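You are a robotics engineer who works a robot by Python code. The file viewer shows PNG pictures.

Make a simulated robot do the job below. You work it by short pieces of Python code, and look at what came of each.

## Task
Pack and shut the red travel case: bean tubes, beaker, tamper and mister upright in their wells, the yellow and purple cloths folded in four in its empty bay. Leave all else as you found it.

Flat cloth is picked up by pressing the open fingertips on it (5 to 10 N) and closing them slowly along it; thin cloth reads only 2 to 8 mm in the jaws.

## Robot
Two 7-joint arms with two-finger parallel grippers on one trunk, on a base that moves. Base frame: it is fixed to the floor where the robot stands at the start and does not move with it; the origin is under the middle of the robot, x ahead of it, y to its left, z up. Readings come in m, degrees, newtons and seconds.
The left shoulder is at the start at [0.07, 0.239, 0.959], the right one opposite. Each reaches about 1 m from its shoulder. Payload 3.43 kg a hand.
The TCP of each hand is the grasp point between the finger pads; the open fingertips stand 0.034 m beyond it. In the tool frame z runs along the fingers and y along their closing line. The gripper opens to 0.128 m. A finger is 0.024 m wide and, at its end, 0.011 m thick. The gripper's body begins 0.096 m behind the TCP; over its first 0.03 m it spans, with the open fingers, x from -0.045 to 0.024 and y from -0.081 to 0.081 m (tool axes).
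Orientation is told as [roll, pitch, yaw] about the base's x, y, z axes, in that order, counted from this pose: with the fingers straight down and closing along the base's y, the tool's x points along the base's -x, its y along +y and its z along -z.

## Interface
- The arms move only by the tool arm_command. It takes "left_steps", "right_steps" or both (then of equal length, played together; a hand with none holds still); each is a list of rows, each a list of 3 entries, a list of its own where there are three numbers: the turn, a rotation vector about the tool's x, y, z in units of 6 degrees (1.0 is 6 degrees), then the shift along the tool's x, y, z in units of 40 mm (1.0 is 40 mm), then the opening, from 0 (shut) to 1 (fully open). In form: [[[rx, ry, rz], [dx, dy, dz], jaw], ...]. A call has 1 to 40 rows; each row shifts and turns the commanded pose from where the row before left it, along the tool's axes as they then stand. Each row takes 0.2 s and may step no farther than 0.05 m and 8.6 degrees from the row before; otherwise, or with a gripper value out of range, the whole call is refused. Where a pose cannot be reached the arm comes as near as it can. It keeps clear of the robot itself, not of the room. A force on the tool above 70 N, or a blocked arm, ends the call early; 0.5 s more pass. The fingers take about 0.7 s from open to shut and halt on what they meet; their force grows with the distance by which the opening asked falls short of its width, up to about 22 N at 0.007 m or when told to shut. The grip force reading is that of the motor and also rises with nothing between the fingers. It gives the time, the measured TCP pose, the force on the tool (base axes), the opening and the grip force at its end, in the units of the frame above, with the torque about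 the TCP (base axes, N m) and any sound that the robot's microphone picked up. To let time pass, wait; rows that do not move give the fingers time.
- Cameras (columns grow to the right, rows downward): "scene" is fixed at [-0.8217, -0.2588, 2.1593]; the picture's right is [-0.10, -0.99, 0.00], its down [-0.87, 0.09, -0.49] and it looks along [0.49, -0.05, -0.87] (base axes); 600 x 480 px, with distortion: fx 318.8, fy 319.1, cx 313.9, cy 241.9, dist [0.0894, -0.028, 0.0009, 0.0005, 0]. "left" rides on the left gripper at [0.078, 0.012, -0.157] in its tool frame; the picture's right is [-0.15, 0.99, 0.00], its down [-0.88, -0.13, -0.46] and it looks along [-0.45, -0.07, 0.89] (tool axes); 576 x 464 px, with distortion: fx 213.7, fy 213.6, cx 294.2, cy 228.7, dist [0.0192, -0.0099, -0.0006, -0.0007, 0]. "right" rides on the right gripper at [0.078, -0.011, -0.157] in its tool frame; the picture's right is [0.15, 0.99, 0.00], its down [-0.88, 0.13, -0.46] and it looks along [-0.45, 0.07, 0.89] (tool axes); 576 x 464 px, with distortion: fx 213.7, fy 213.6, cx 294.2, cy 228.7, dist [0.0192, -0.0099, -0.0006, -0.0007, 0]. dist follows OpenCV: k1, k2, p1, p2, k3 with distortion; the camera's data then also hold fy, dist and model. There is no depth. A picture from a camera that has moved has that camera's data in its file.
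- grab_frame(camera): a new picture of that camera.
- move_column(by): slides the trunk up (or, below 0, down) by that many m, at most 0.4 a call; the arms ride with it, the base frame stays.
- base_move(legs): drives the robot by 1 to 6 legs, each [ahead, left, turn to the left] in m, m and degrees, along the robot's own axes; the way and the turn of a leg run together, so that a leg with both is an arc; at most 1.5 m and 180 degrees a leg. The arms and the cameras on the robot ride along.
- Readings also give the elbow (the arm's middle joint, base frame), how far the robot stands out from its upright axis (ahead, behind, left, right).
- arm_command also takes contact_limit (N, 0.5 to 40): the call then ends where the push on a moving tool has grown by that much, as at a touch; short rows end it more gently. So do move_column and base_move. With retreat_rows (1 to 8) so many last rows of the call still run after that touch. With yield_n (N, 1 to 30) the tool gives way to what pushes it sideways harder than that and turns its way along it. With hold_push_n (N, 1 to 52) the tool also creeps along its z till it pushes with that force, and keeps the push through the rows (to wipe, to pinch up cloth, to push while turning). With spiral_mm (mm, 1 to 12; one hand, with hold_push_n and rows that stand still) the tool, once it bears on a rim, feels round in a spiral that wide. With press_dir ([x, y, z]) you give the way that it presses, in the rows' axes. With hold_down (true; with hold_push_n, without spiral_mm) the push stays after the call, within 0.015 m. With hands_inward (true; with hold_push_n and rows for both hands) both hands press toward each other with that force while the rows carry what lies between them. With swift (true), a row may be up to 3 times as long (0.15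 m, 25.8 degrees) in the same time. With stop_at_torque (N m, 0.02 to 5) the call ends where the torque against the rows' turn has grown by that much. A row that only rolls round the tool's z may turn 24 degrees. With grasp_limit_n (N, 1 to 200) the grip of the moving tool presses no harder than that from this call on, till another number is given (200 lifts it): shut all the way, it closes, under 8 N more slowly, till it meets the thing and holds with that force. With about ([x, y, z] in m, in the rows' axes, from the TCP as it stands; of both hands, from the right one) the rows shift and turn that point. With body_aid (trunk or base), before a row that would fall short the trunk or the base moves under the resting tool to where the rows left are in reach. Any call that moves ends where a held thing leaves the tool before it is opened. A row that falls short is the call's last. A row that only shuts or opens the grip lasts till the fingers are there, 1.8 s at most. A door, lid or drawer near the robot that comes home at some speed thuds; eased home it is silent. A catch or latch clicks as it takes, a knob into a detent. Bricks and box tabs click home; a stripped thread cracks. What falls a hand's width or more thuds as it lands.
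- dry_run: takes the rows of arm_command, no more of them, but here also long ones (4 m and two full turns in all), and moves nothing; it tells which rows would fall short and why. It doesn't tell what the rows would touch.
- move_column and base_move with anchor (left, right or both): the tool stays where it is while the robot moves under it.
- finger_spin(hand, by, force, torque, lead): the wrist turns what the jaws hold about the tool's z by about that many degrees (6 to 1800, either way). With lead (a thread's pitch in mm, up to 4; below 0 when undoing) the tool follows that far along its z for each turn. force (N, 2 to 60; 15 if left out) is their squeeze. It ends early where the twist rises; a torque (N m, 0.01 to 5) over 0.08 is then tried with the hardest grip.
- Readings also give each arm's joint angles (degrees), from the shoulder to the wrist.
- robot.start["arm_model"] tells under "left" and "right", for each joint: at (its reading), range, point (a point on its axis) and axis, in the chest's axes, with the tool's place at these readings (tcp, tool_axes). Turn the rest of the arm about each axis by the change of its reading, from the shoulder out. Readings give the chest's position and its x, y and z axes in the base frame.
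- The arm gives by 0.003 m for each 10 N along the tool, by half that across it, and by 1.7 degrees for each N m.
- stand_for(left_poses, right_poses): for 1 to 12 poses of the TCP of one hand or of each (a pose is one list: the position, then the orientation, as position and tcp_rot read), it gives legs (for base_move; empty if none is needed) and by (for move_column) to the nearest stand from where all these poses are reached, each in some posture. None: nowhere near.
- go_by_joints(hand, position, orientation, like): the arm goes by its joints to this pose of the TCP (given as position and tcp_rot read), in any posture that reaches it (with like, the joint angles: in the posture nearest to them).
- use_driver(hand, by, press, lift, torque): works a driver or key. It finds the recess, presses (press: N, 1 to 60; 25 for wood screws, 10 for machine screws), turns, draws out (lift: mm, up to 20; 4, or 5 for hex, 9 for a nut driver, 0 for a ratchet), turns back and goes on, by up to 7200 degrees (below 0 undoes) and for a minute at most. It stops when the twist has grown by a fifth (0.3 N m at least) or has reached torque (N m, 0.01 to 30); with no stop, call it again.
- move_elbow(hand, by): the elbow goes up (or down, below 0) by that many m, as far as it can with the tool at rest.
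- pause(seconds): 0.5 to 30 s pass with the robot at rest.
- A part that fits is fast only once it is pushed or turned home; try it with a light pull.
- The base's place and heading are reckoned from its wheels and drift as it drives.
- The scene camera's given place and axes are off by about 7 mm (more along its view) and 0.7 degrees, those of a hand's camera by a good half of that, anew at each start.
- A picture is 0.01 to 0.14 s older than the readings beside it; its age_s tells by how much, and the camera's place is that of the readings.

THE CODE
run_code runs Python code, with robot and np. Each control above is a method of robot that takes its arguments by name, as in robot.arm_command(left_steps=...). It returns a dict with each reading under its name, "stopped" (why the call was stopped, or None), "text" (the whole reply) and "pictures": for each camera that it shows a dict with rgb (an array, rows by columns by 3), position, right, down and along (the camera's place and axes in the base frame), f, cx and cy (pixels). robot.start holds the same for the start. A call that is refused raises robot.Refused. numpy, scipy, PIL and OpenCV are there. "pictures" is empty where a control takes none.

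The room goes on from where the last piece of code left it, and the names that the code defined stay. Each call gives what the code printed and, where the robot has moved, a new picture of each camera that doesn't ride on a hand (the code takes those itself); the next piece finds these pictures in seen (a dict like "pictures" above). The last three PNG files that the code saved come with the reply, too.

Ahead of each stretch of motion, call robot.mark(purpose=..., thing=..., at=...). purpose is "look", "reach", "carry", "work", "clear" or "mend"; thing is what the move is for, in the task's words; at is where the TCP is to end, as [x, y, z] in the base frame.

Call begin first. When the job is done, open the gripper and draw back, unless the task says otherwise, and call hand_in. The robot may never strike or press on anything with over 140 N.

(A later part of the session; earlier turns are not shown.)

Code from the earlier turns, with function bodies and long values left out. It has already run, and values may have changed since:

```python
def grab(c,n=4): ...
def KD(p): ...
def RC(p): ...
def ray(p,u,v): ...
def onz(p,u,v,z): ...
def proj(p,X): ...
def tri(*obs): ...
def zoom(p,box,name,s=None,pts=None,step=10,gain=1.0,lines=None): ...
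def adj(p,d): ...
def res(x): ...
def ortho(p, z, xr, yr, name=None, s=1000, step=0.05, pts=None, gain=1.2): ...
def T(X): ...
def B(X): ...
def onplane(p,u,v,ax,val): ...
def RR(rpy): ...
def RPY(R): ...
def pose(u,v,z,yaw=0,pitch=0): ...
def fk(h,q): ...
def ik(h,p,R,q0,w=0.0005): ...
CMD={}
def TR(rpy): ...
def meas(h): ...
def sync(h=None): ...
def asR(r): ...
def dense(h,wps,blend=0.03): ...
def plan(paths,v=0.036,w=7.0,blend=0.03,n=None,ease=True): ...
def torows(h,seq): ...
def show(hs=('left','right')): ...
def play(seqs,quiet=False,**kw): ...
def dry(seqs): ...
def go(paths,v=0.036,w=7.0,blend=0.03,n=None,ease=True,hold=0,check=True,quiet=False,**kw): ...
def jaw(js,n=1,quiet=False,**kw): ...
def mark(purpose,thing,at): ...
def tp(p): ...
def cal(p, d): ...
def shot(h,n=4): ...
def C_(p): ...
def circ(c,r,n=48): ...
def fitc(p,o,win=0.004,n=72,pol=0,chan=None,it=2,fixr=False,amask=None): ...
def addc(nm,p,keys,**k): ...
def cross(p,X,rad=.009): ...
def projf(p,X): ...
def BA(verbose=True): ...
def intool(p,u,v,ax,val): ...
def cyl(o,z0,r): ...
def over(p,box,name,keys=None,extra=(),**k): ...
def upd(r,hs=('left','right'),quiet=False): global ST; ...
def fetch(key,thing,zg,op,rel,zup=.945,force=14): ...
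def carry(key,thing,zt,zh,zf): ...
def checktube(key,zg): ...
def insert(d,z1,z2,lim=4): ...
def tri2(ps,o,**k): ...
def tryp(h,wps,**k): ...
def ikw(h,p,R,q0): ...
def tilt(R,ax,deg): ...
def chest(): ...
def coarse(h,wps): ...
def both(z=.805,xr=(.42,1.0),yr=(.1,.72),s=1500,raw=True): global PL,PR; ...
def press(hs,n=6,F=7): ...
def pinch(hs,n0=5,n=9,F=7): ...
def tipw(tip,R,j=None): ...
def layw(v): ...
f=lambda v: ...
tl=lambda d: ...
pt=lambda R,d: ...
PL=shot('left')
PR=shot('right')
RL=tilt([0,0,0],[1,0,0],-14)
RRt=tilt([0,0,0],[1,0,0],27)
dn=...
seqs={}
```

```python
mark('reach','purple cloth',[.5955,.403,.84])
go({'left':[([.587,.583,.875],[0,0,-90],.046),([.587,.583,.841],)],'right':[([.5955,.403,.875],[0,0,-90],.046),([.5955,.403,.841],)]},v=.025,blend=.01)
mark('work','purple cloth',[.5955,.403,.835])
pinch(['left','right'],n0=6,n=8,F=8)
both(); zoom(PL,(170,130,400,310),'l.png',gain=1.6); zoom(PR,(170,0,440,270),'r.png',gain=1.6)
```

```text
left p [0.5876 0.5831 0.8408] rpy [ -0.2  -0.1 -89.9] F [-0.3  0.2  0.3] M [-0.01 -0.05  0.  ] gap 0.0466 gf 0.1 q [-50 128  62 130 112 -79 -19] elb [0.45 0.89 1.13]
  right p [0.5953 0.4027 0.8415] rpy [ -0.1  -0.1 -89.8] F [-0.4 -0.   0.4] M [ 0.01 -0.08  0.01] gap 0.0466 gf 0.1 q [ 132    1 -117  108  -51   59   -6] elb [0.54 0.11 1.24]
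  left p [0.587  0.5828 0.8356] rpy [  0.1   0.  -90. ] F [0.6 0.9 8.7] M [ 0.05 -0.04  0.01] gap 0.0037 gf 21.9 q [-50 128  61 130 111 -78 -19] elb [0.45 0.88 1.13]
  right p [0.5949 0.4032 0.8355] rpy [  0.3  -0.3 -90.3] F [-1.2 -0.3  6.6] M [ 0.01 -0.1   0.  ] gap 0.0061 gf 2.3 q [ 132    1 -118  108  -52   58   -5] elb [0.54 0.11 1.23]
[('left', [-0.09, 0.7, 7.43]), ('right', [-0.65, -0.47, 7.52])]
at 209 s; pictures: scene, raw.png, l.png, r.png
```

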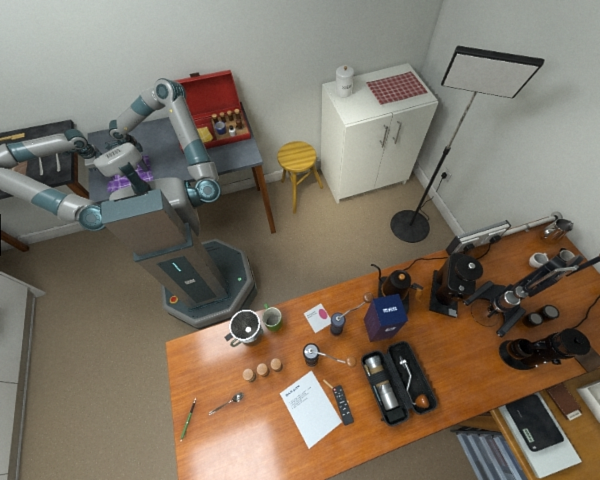

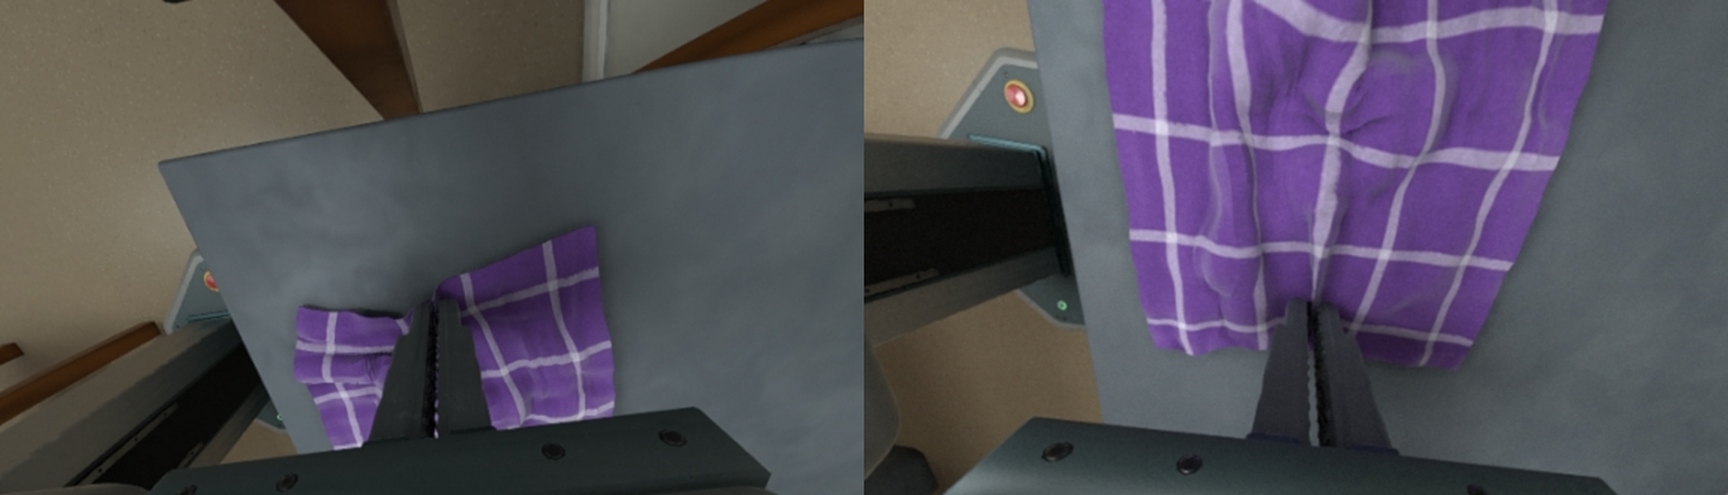

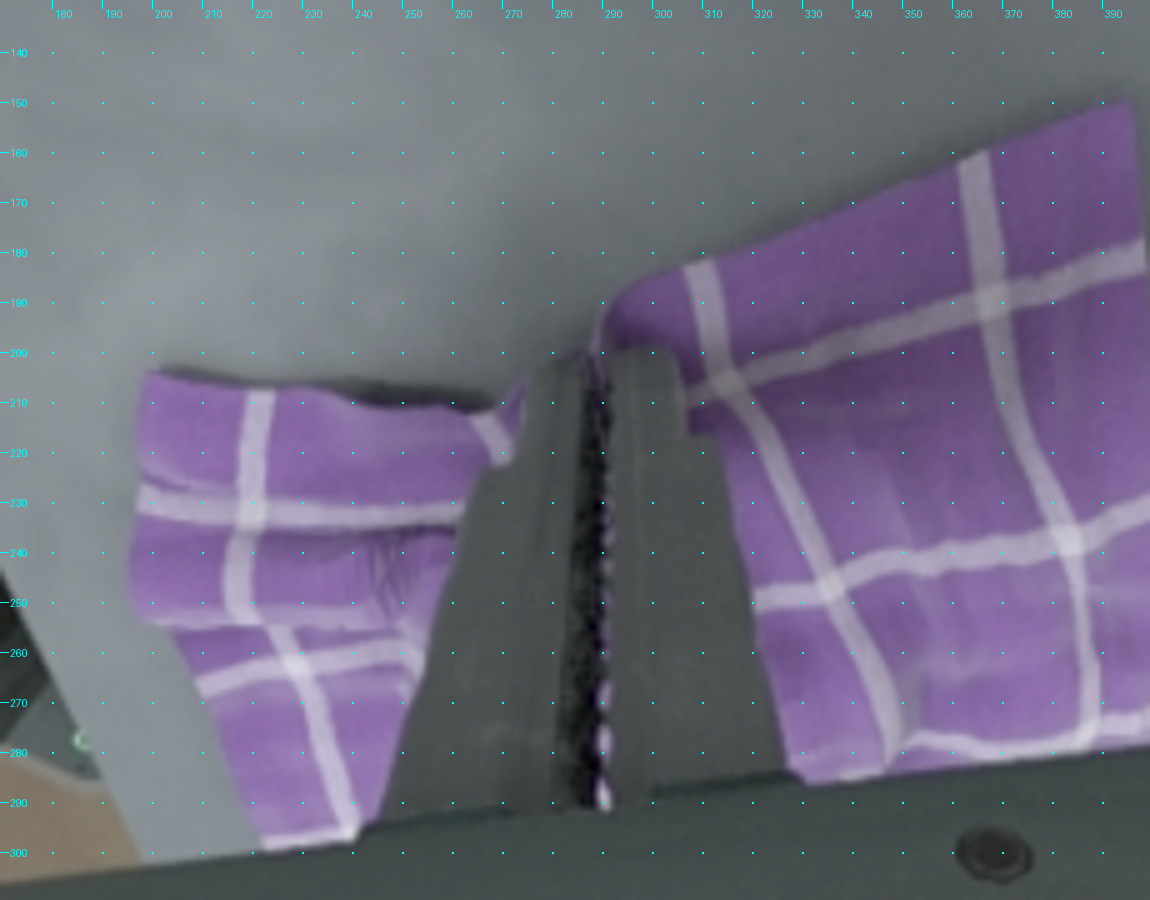

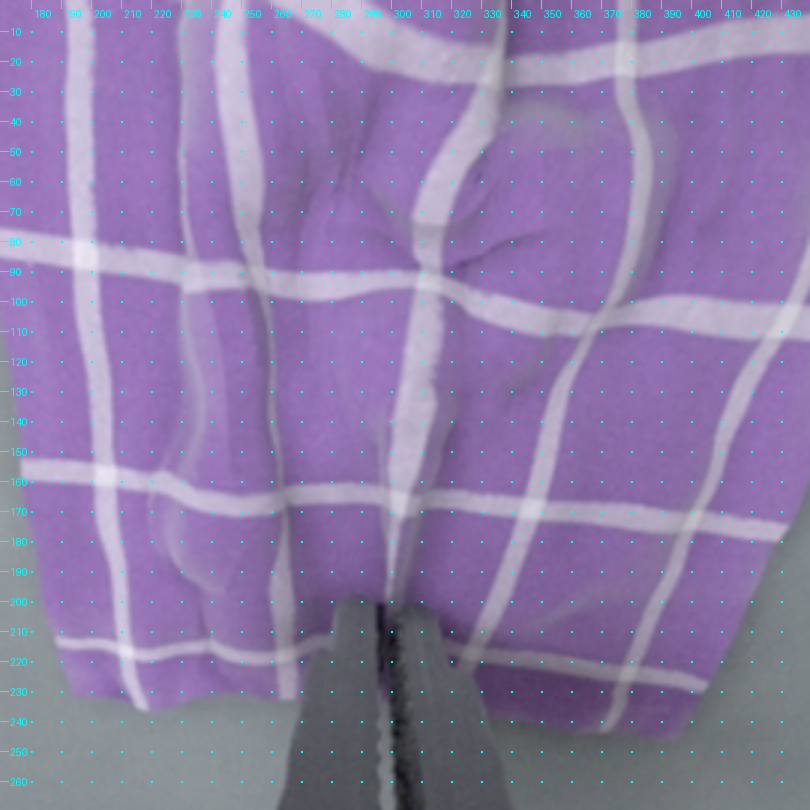

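```python
mark('work','purple cloth',[.555,.385,.965])
go({'right':[([.592,.40,.88],[0,0,-90]),([.555,.385,.967],)],'left':[([.587,.583,.88],[0,0,-90]),([.555,.579,.967],)]},v=.02); sync()
both()
zoom(PL,(170,100,420,300),'l.png',gain=1.5);zoom(PR,(170,0,420,260),'r.png',gain=1.5)
```

```text
right p [0.5553 0.384  0.9644] rpy [ -0.2   0.3 -89.8] F [-0.8  0.2 -0.5] M [ 0.04 -0.15  0.  ] gap 0.0024 gf 21.9 q [ 141    8 -108  107  -41   71   -8] elb [0.48 0.06 1.29]
  left p [0.5555 0.5794 0.9639] rpy [ -0.1  -0.1 -90. ] F [-0.3  0.4 -0.3] M [-0.09 -0.04  0.  ] gap 0.0037 gf 22.2 q [-37 129  68 125 128 -89 -22] elb [0.4  0.88 1.18]
at 211 s; pictures: scene, raw.png, l.png, r.png
```

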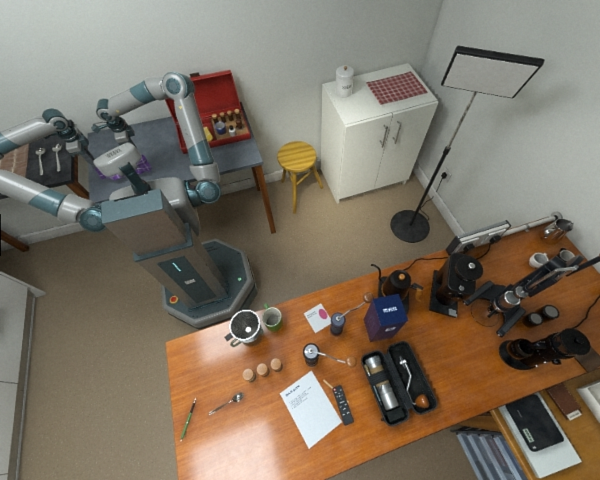

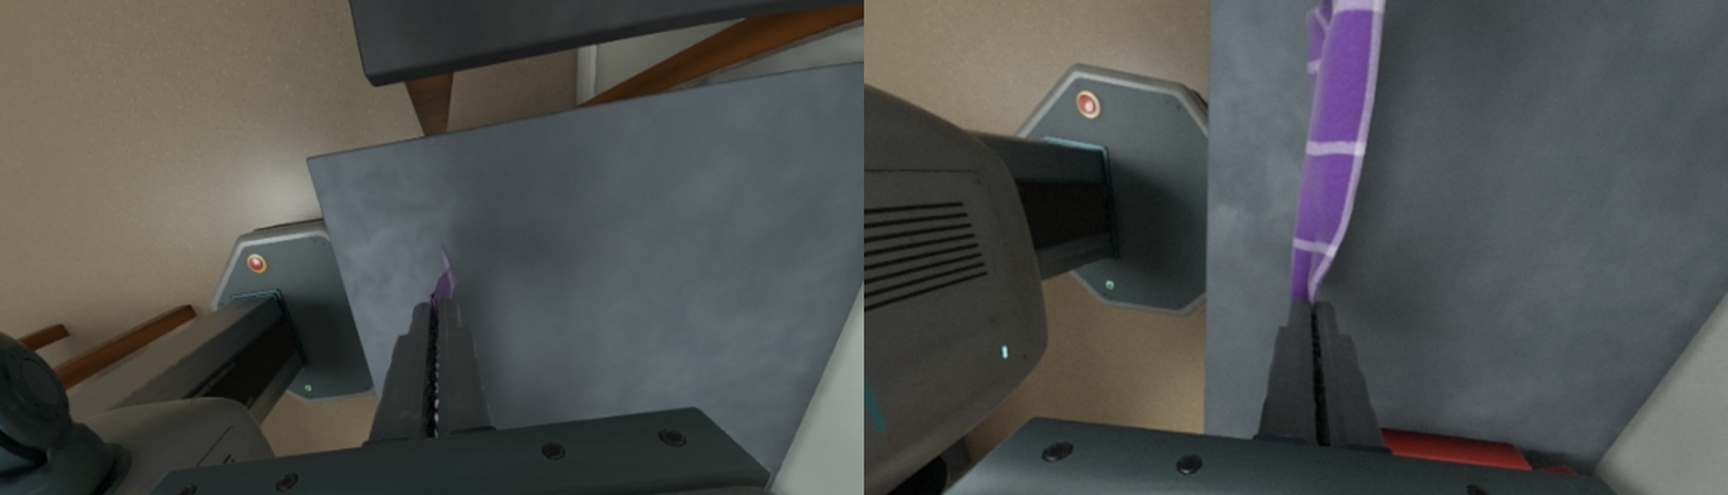

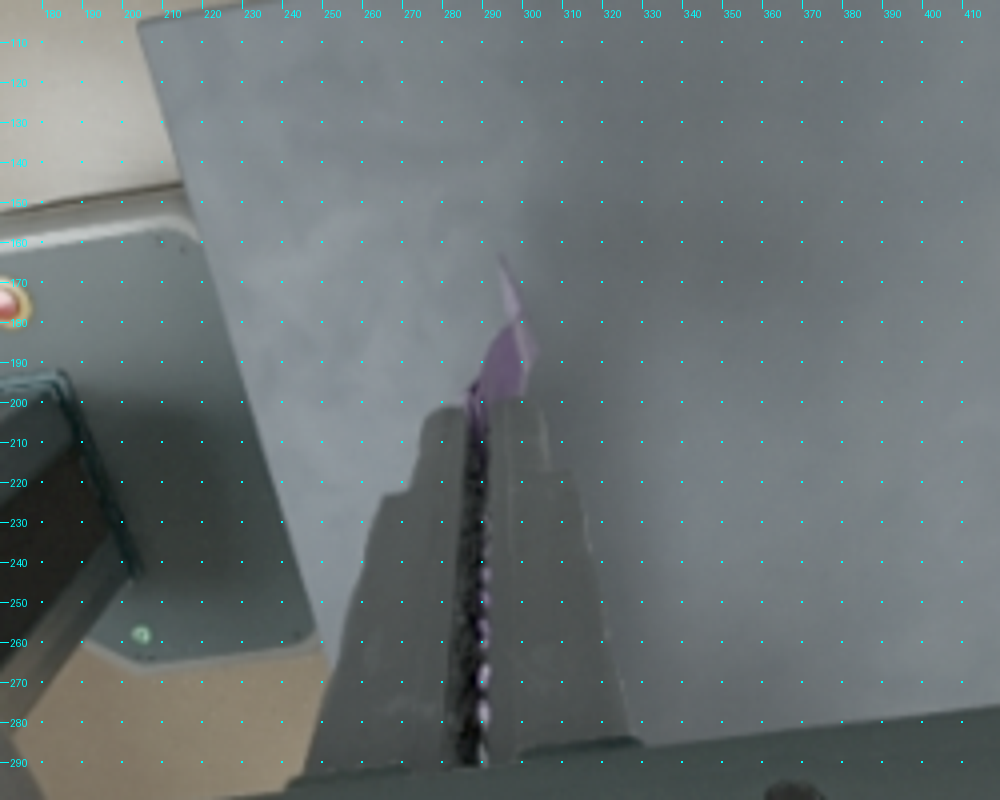

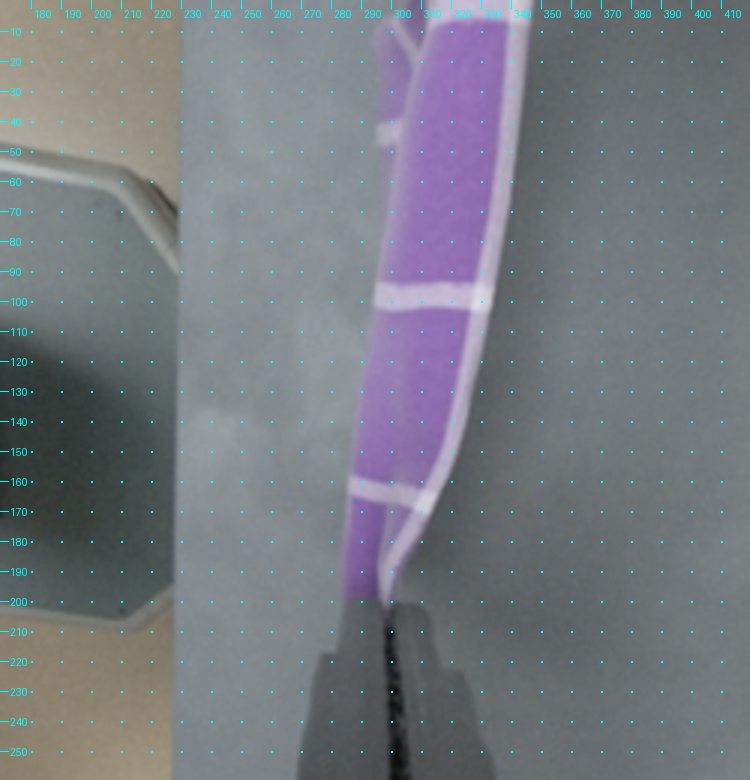

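```python
def layw(v): return [tipw([.565,v,.910],tilt([0,0,-90],[0,1,0],2)),tipw([.625,v,.865],tilt([0,0,-90],[0,1,0],13)),tipw([.668,v,.824],tilt([0,0,-90],[0,1,0],23)),tipw([.698,v,.815],tilt([0,0,-90],[0,1,0],25))]
mark('work','purple cloth',layw(.383)[-1][0])
go({'right':layw(.383),'left':layw(.579)},v=.018,w=4)
both()
ortho(C_(PL),.804,(.52,.78),(.30,.68),'l.png',s=2600,step=.02,gain=1.6)
ortho(C_(PR),.804,(.52,.78),(.30,.68),'r.png',s=2600,step=.02,gain=1.6)
```

```text
right p [0.7122 0.3826 0.845 ] rpy [-24.9   0.2 -90. ] F [-0.1 -0.6  1. ] M [ 0.13 -0.16 -0.06] gap 0.0024 gf 22.4 q [ 113    1 -114   68  -38   92  -34] elb [0.61 0.11 1.11]
  left p [0.7125 0.5792 0.8457] rpy [-24.6   0.  -90. ] F [-0.7  0.7 -0.6] M [-0.12 -0.11  0.05] gap 0.0034 gf 22.1 q [-63 145  62  87 130 -97 -46] elb [0.55 0.79 1.11]
at 214 s; pictures: scene, raw.png, l.png, r.png
```

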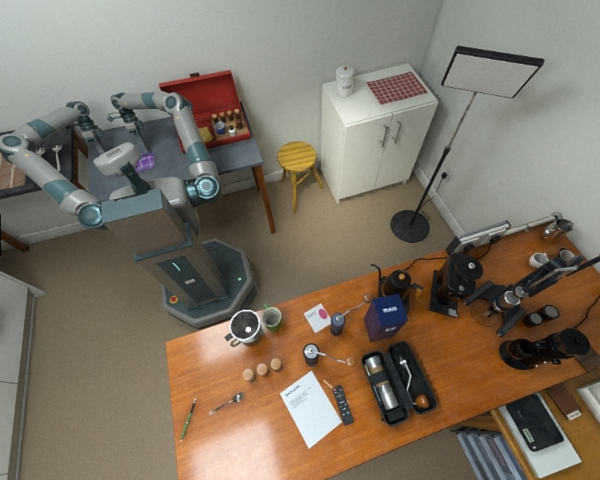

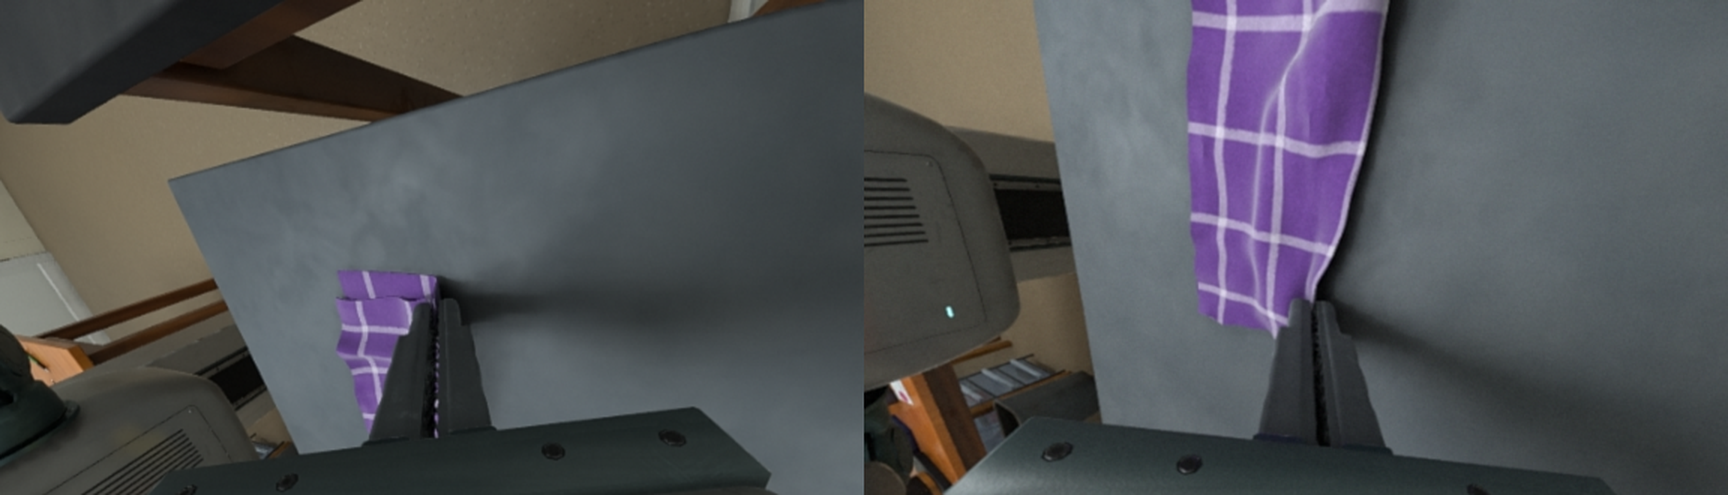

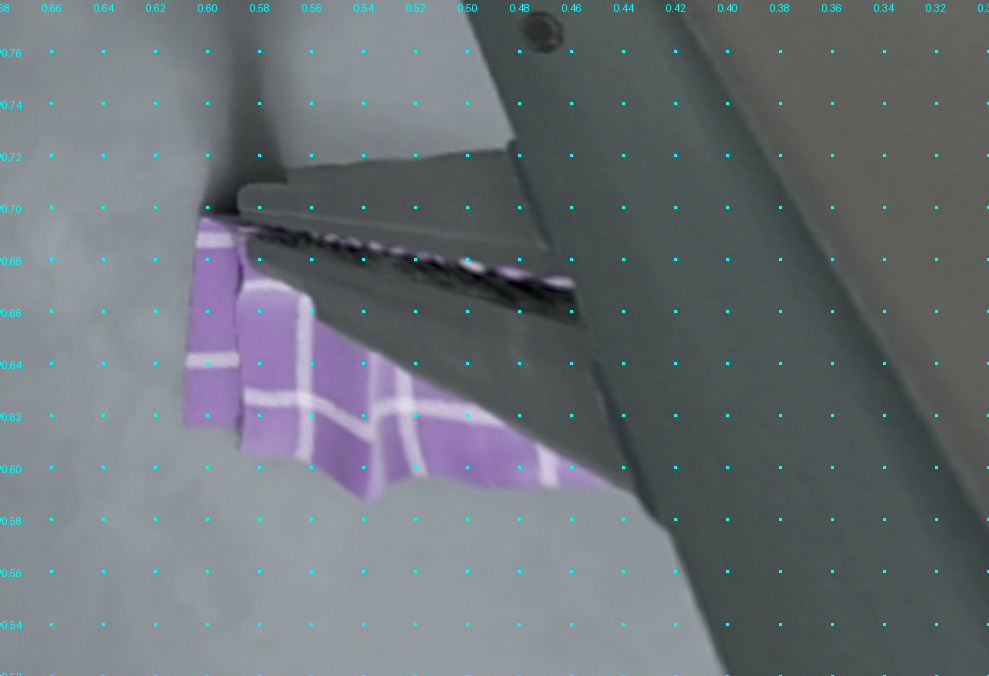

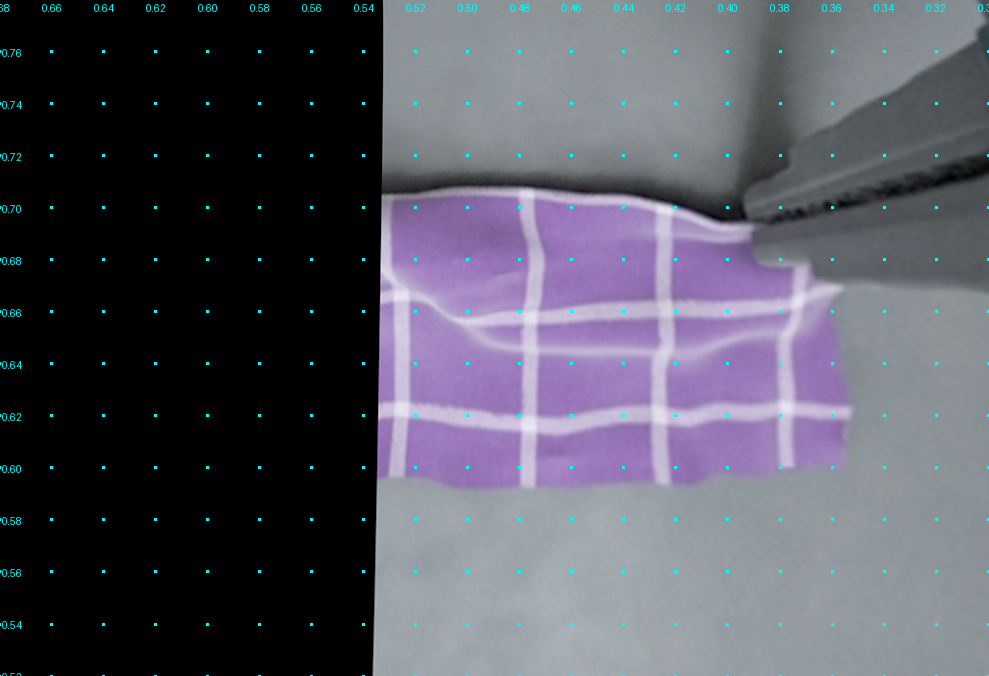

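```python
mark('clear','purple cloth',[.66,.66,.99])
jaw({'left':.03,'right':.03},n=1,quiet=True)
f=lambda v:[tipw([.71,v,.84],tilt([0,0,-90],[0,1,0],20),.036),([.705,v,.915],[0,0,-90],.045)]
go({'right':f(.383)+[([.66,.45,.925],[0,0,-15],.052),([.655,.478,.915],[0,0,0],.054)],'left':f(.579)+[([.67,.65,.99],[0,0,-90],.08),([.66,.665,1.0],None,.09)]},v=.028,w=8)
both()
ortho(C_(PL),.804,(.52,.78),(.30,.68),'l.png',s=2600,step=.02,gain=1.6)
ortho(C_(PR),.804,(.52,.78),(.30,.68),'r.png',s=2600,step=.02,gain=1.6)
```

```text
right p [0.656  0.478  0.9147] rpy [-0.1  0.2  0. ] F [-0.4 -1.3  0. ] M [ 0.26 -0.1   0.03] gap 0.0534 gf 0.1 q [120  -3 -98  83 -59  85 -98] elb [0.58 0.15 1.16]
  left p [0.6593 0.6648 0.9994] rpy [  0.2   0.2 -89.9] F [-0.3  0.3 -0.4] M [-0.06 -0.08 -0.02] gap 0.0884 gf 0.1 q [-40 128  64 103 122 -98 -43] elb [0.41 0.89 1.17]
at 219 s; pictures: scene, raw.png, l.png, r.png
```

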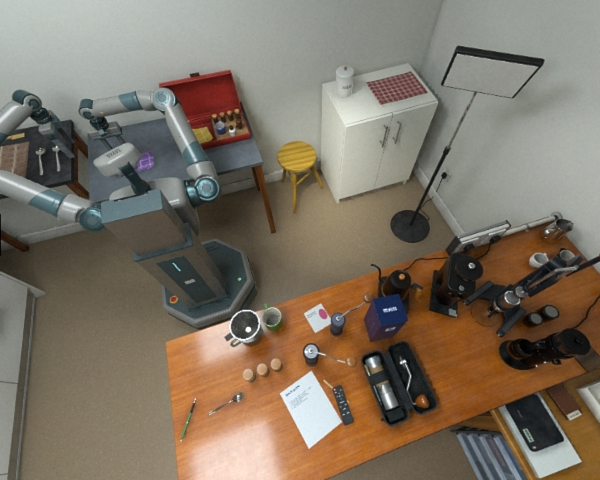

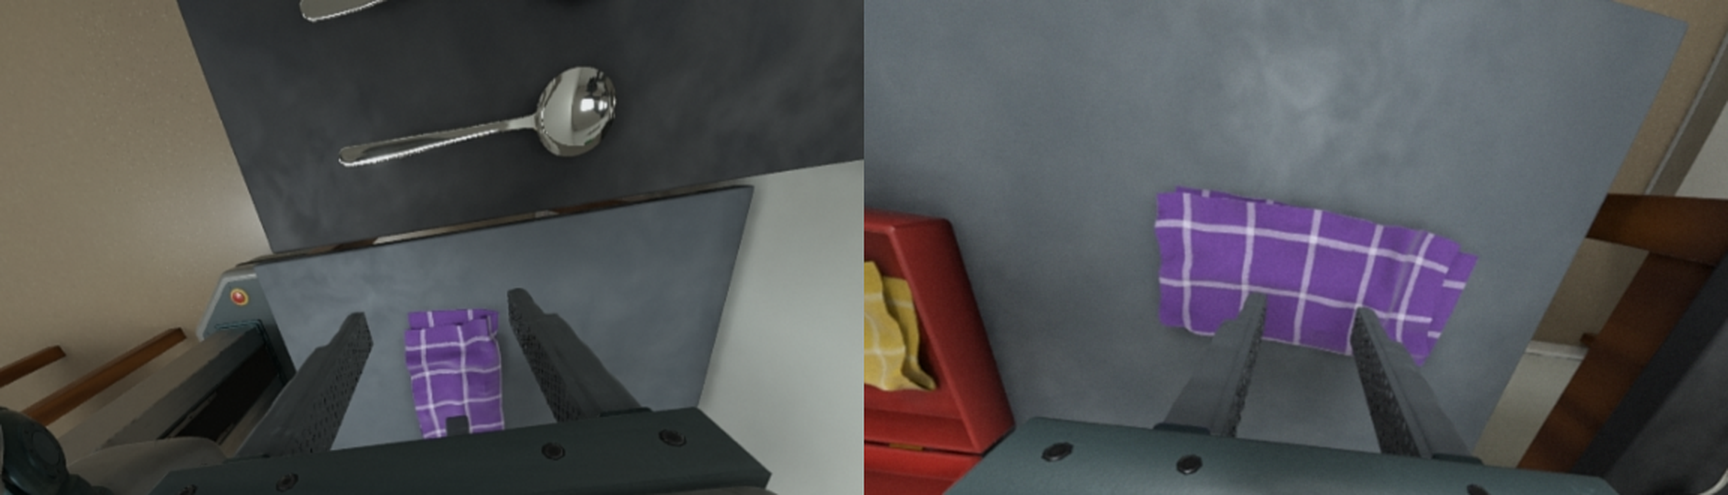

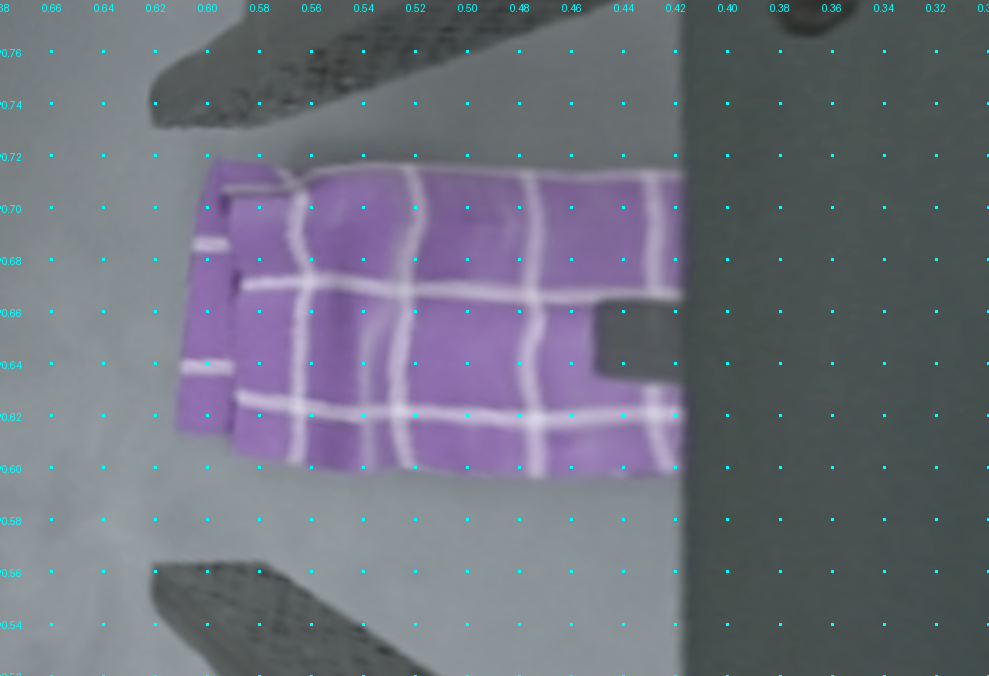

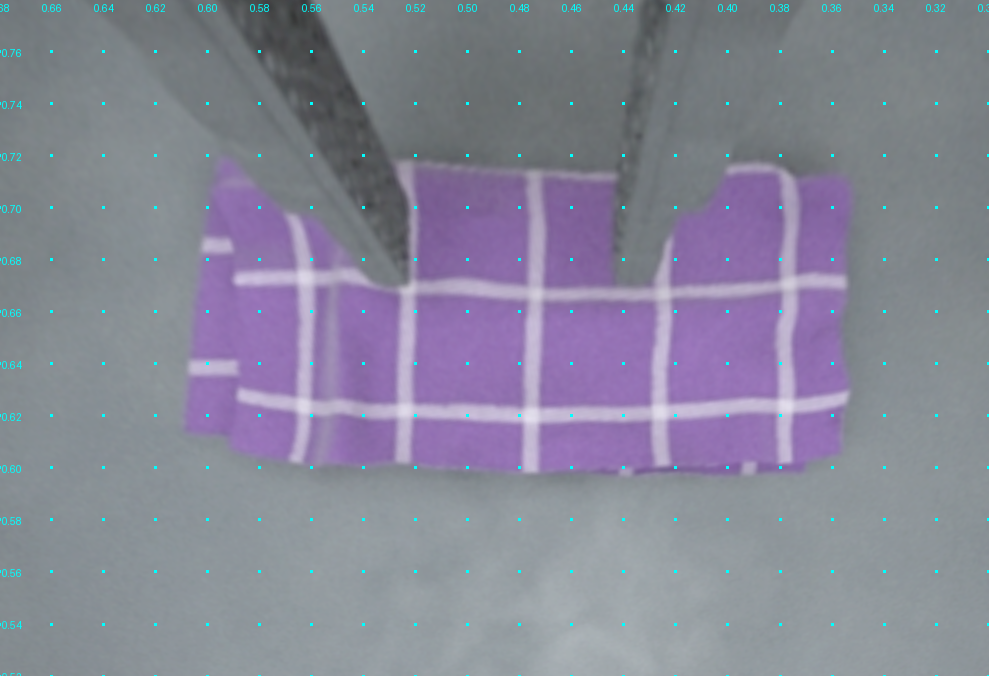

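```python
mark('reach','purple cloth',[.657,.491,.838])
go({'right':[([.657,.491,.875],[0,0,0],.054),([.657,.491,.844],)]},v=.025,blend=.015)
mark('work','purple cloth',[.657,.491,.836])
pinch(['right'],n0=6,n=9,F=8)
both(); ortho(C_(PR),.804,(.52,.78),(.30,.68),'r.png',s=2600,step=.02,gain=1.6); zoom(PL,(220,180,380,300),'l.png',gain=1.5)
```

```text
right p [0.6568 0.4912 0.8431] rpy [0.2 0.1 0. ] F [-0.9  0.  -0.1] M [ 0.   -0.16  0.05] gap 0.0534 gf 0.0 q [ 114   -5 -101   85  -64   80  -94] elb [0.6  0.16 1.13]
  right p [0.6574 0.4913 0.8362] rpy [ 0.1  0.  -0.1] F [-1.1 -0.6  8.7] M [0.06 0.02 0.02] gap 0.0075 gf 7.9 q [ 114   -5 -101   86  -65   79  -94] elb [0.6  0.16 1.12]
[('right', [0.24, -0.26, 7.47])]
at 229 s; pictures: scene, raw.png, r.png, l.png
```

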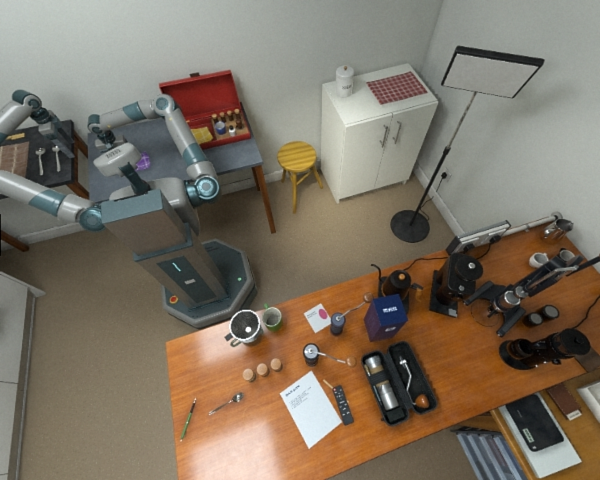

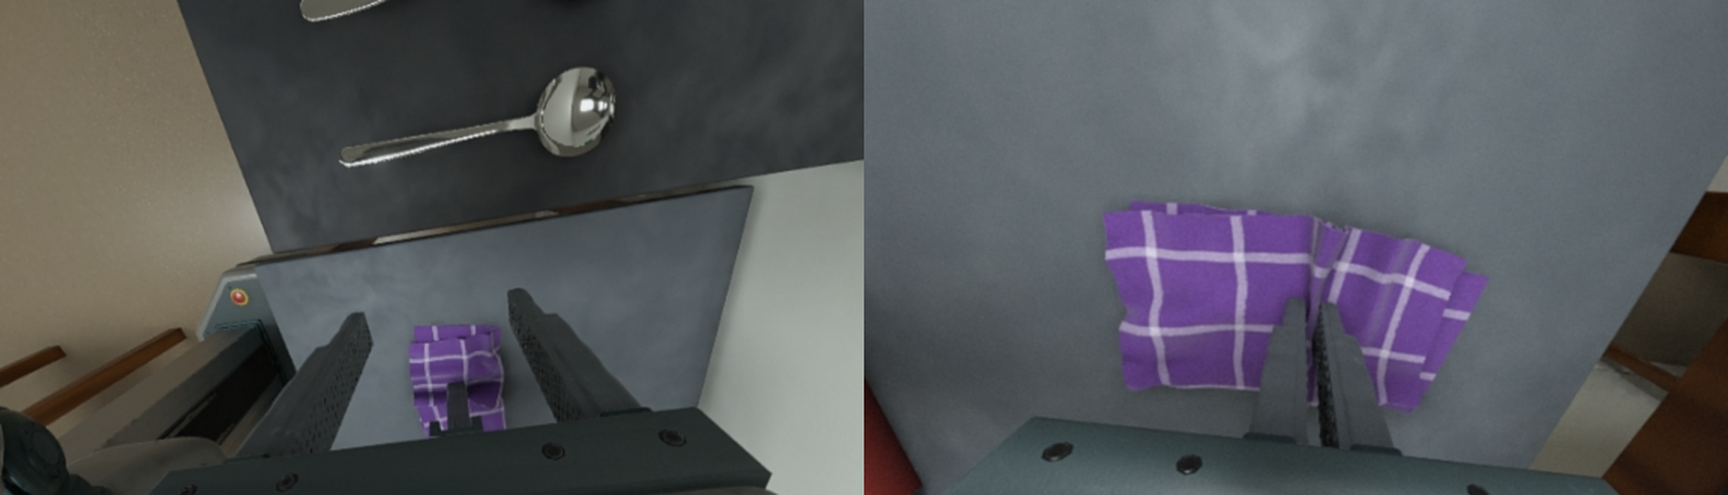

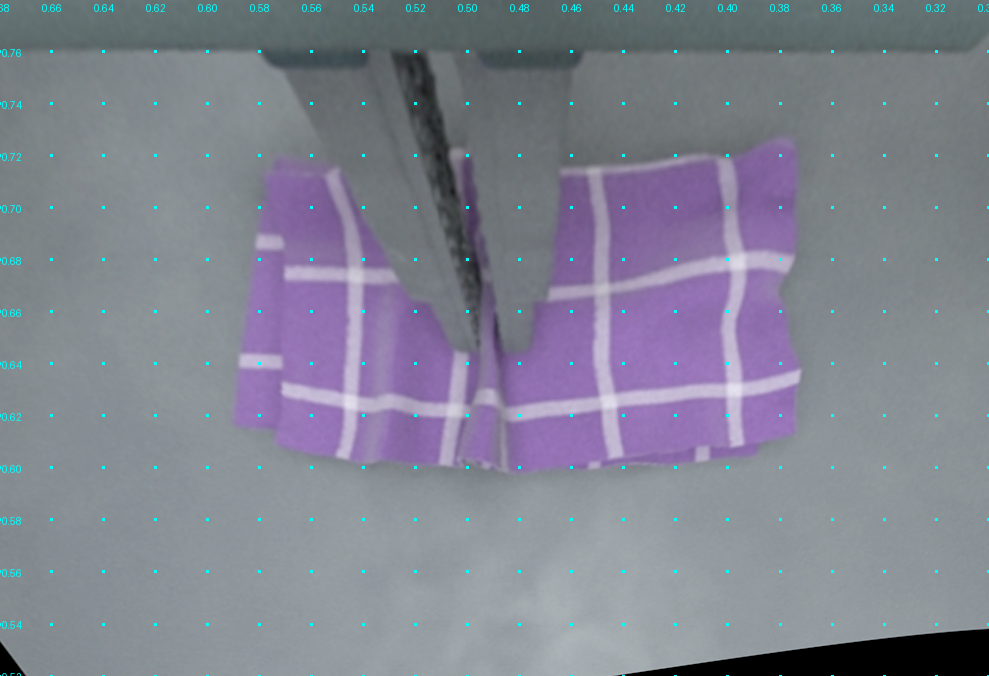

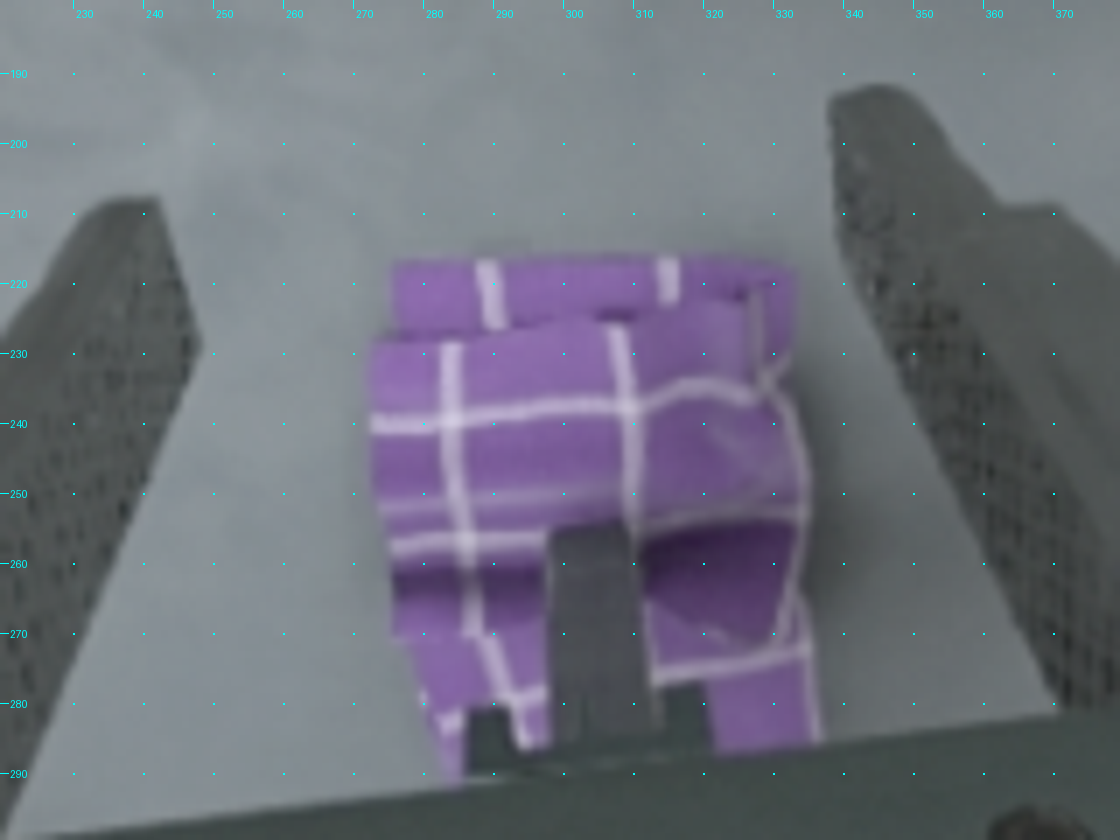

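```python
U=.748
mark('carry','purple cloth',[U,.05,.875])
go({'right':[([.66,.487,.90],[0,0,0]),([.69,.44,.985],),([U,.33,.98],)]},v=.022,blend=.04); sync()
PR=shot('right'); zoom(PR,(170,100,420,300),'r.png',gain=1.5)
S=grab('scene',6); zoom(S,(110,70,240,180),'s.png',gain=1.4)
```

```text
right p [0.7483 0.3295 0.9763] rpy [-0.   0.2 -0.1] F [-0.2 -0.1 -0.9] M [ 0.06 -0.05  0.02] gap 0.0034 gf 22.4 q [ 120   11  -96   77  -62   96 -114] elb [0.58 0.04 1.16]
at 233 s; pictures: scene, r.png, s.png
```

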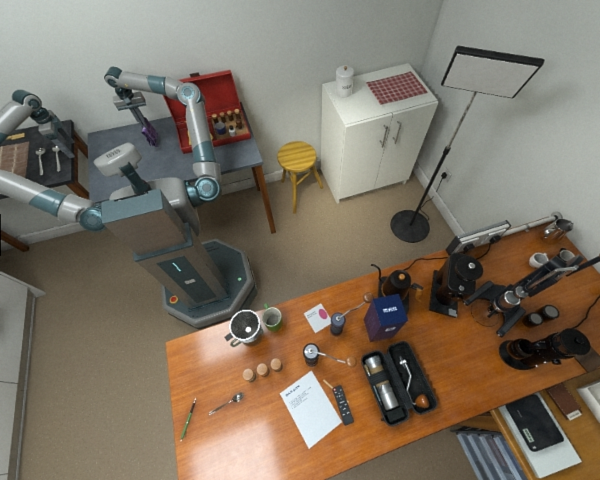

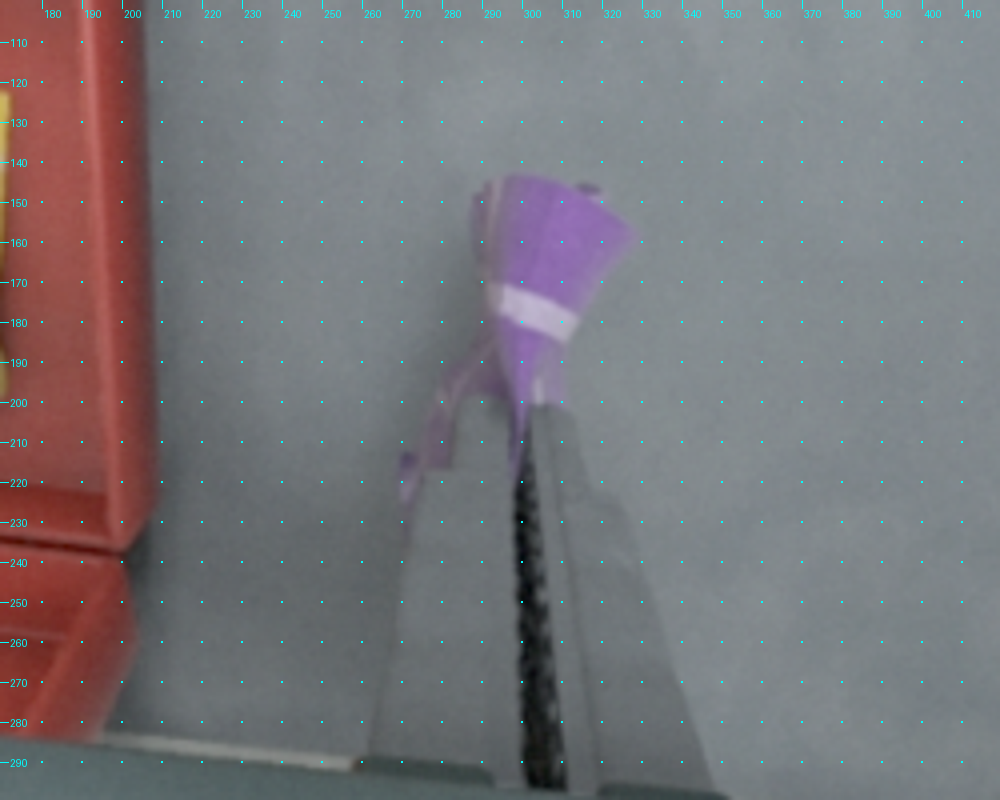

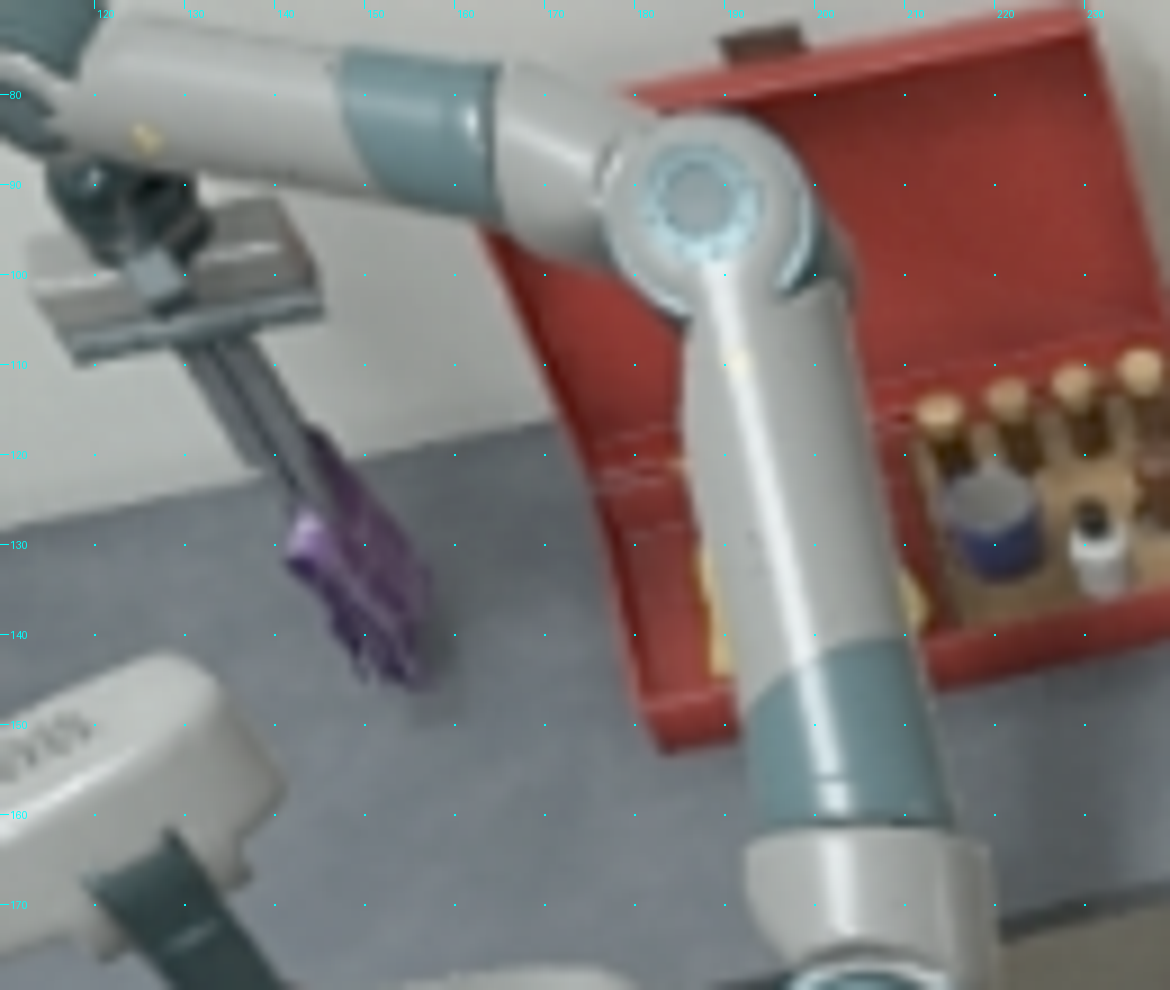

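```python
wps=[tipw([U,.29,.915],tl(4)),tipw([U,.24,.892],tl(11)),tipw([U,.19,.88],tl(18)),tipw([U,.125,.875],tl(20)),tipw([U,.072,.86],tl(20))]
go({'right':wps},v=.015,w=4)
PR=shot('right'); zoom(PR,(200,80,470,280),'r.png',gain=1.5)
q=C_(PR); ortho(q,.83,(.6,.9),(-.05,.25),'r2.png',s=3000,step=.02,gain=1.5)
S=grab('scene',6); zoom(S,(140,90,240,170),'s.png',gain=1.4)
```

```text
right p [0.7486 0.0613 0.8912] rpy [20.   0.1  0.2] F [-0.6 -0.7  0.5] M [ 0.07 -0.11 -0.02] gap 0.0034 gf 21.7 q [ 109   51  -93   95  -63   86 -136] elb [ 0.48 -0.22  1.05]
at 238 s; pictures: scene, r.png, r2.png, s.png
```

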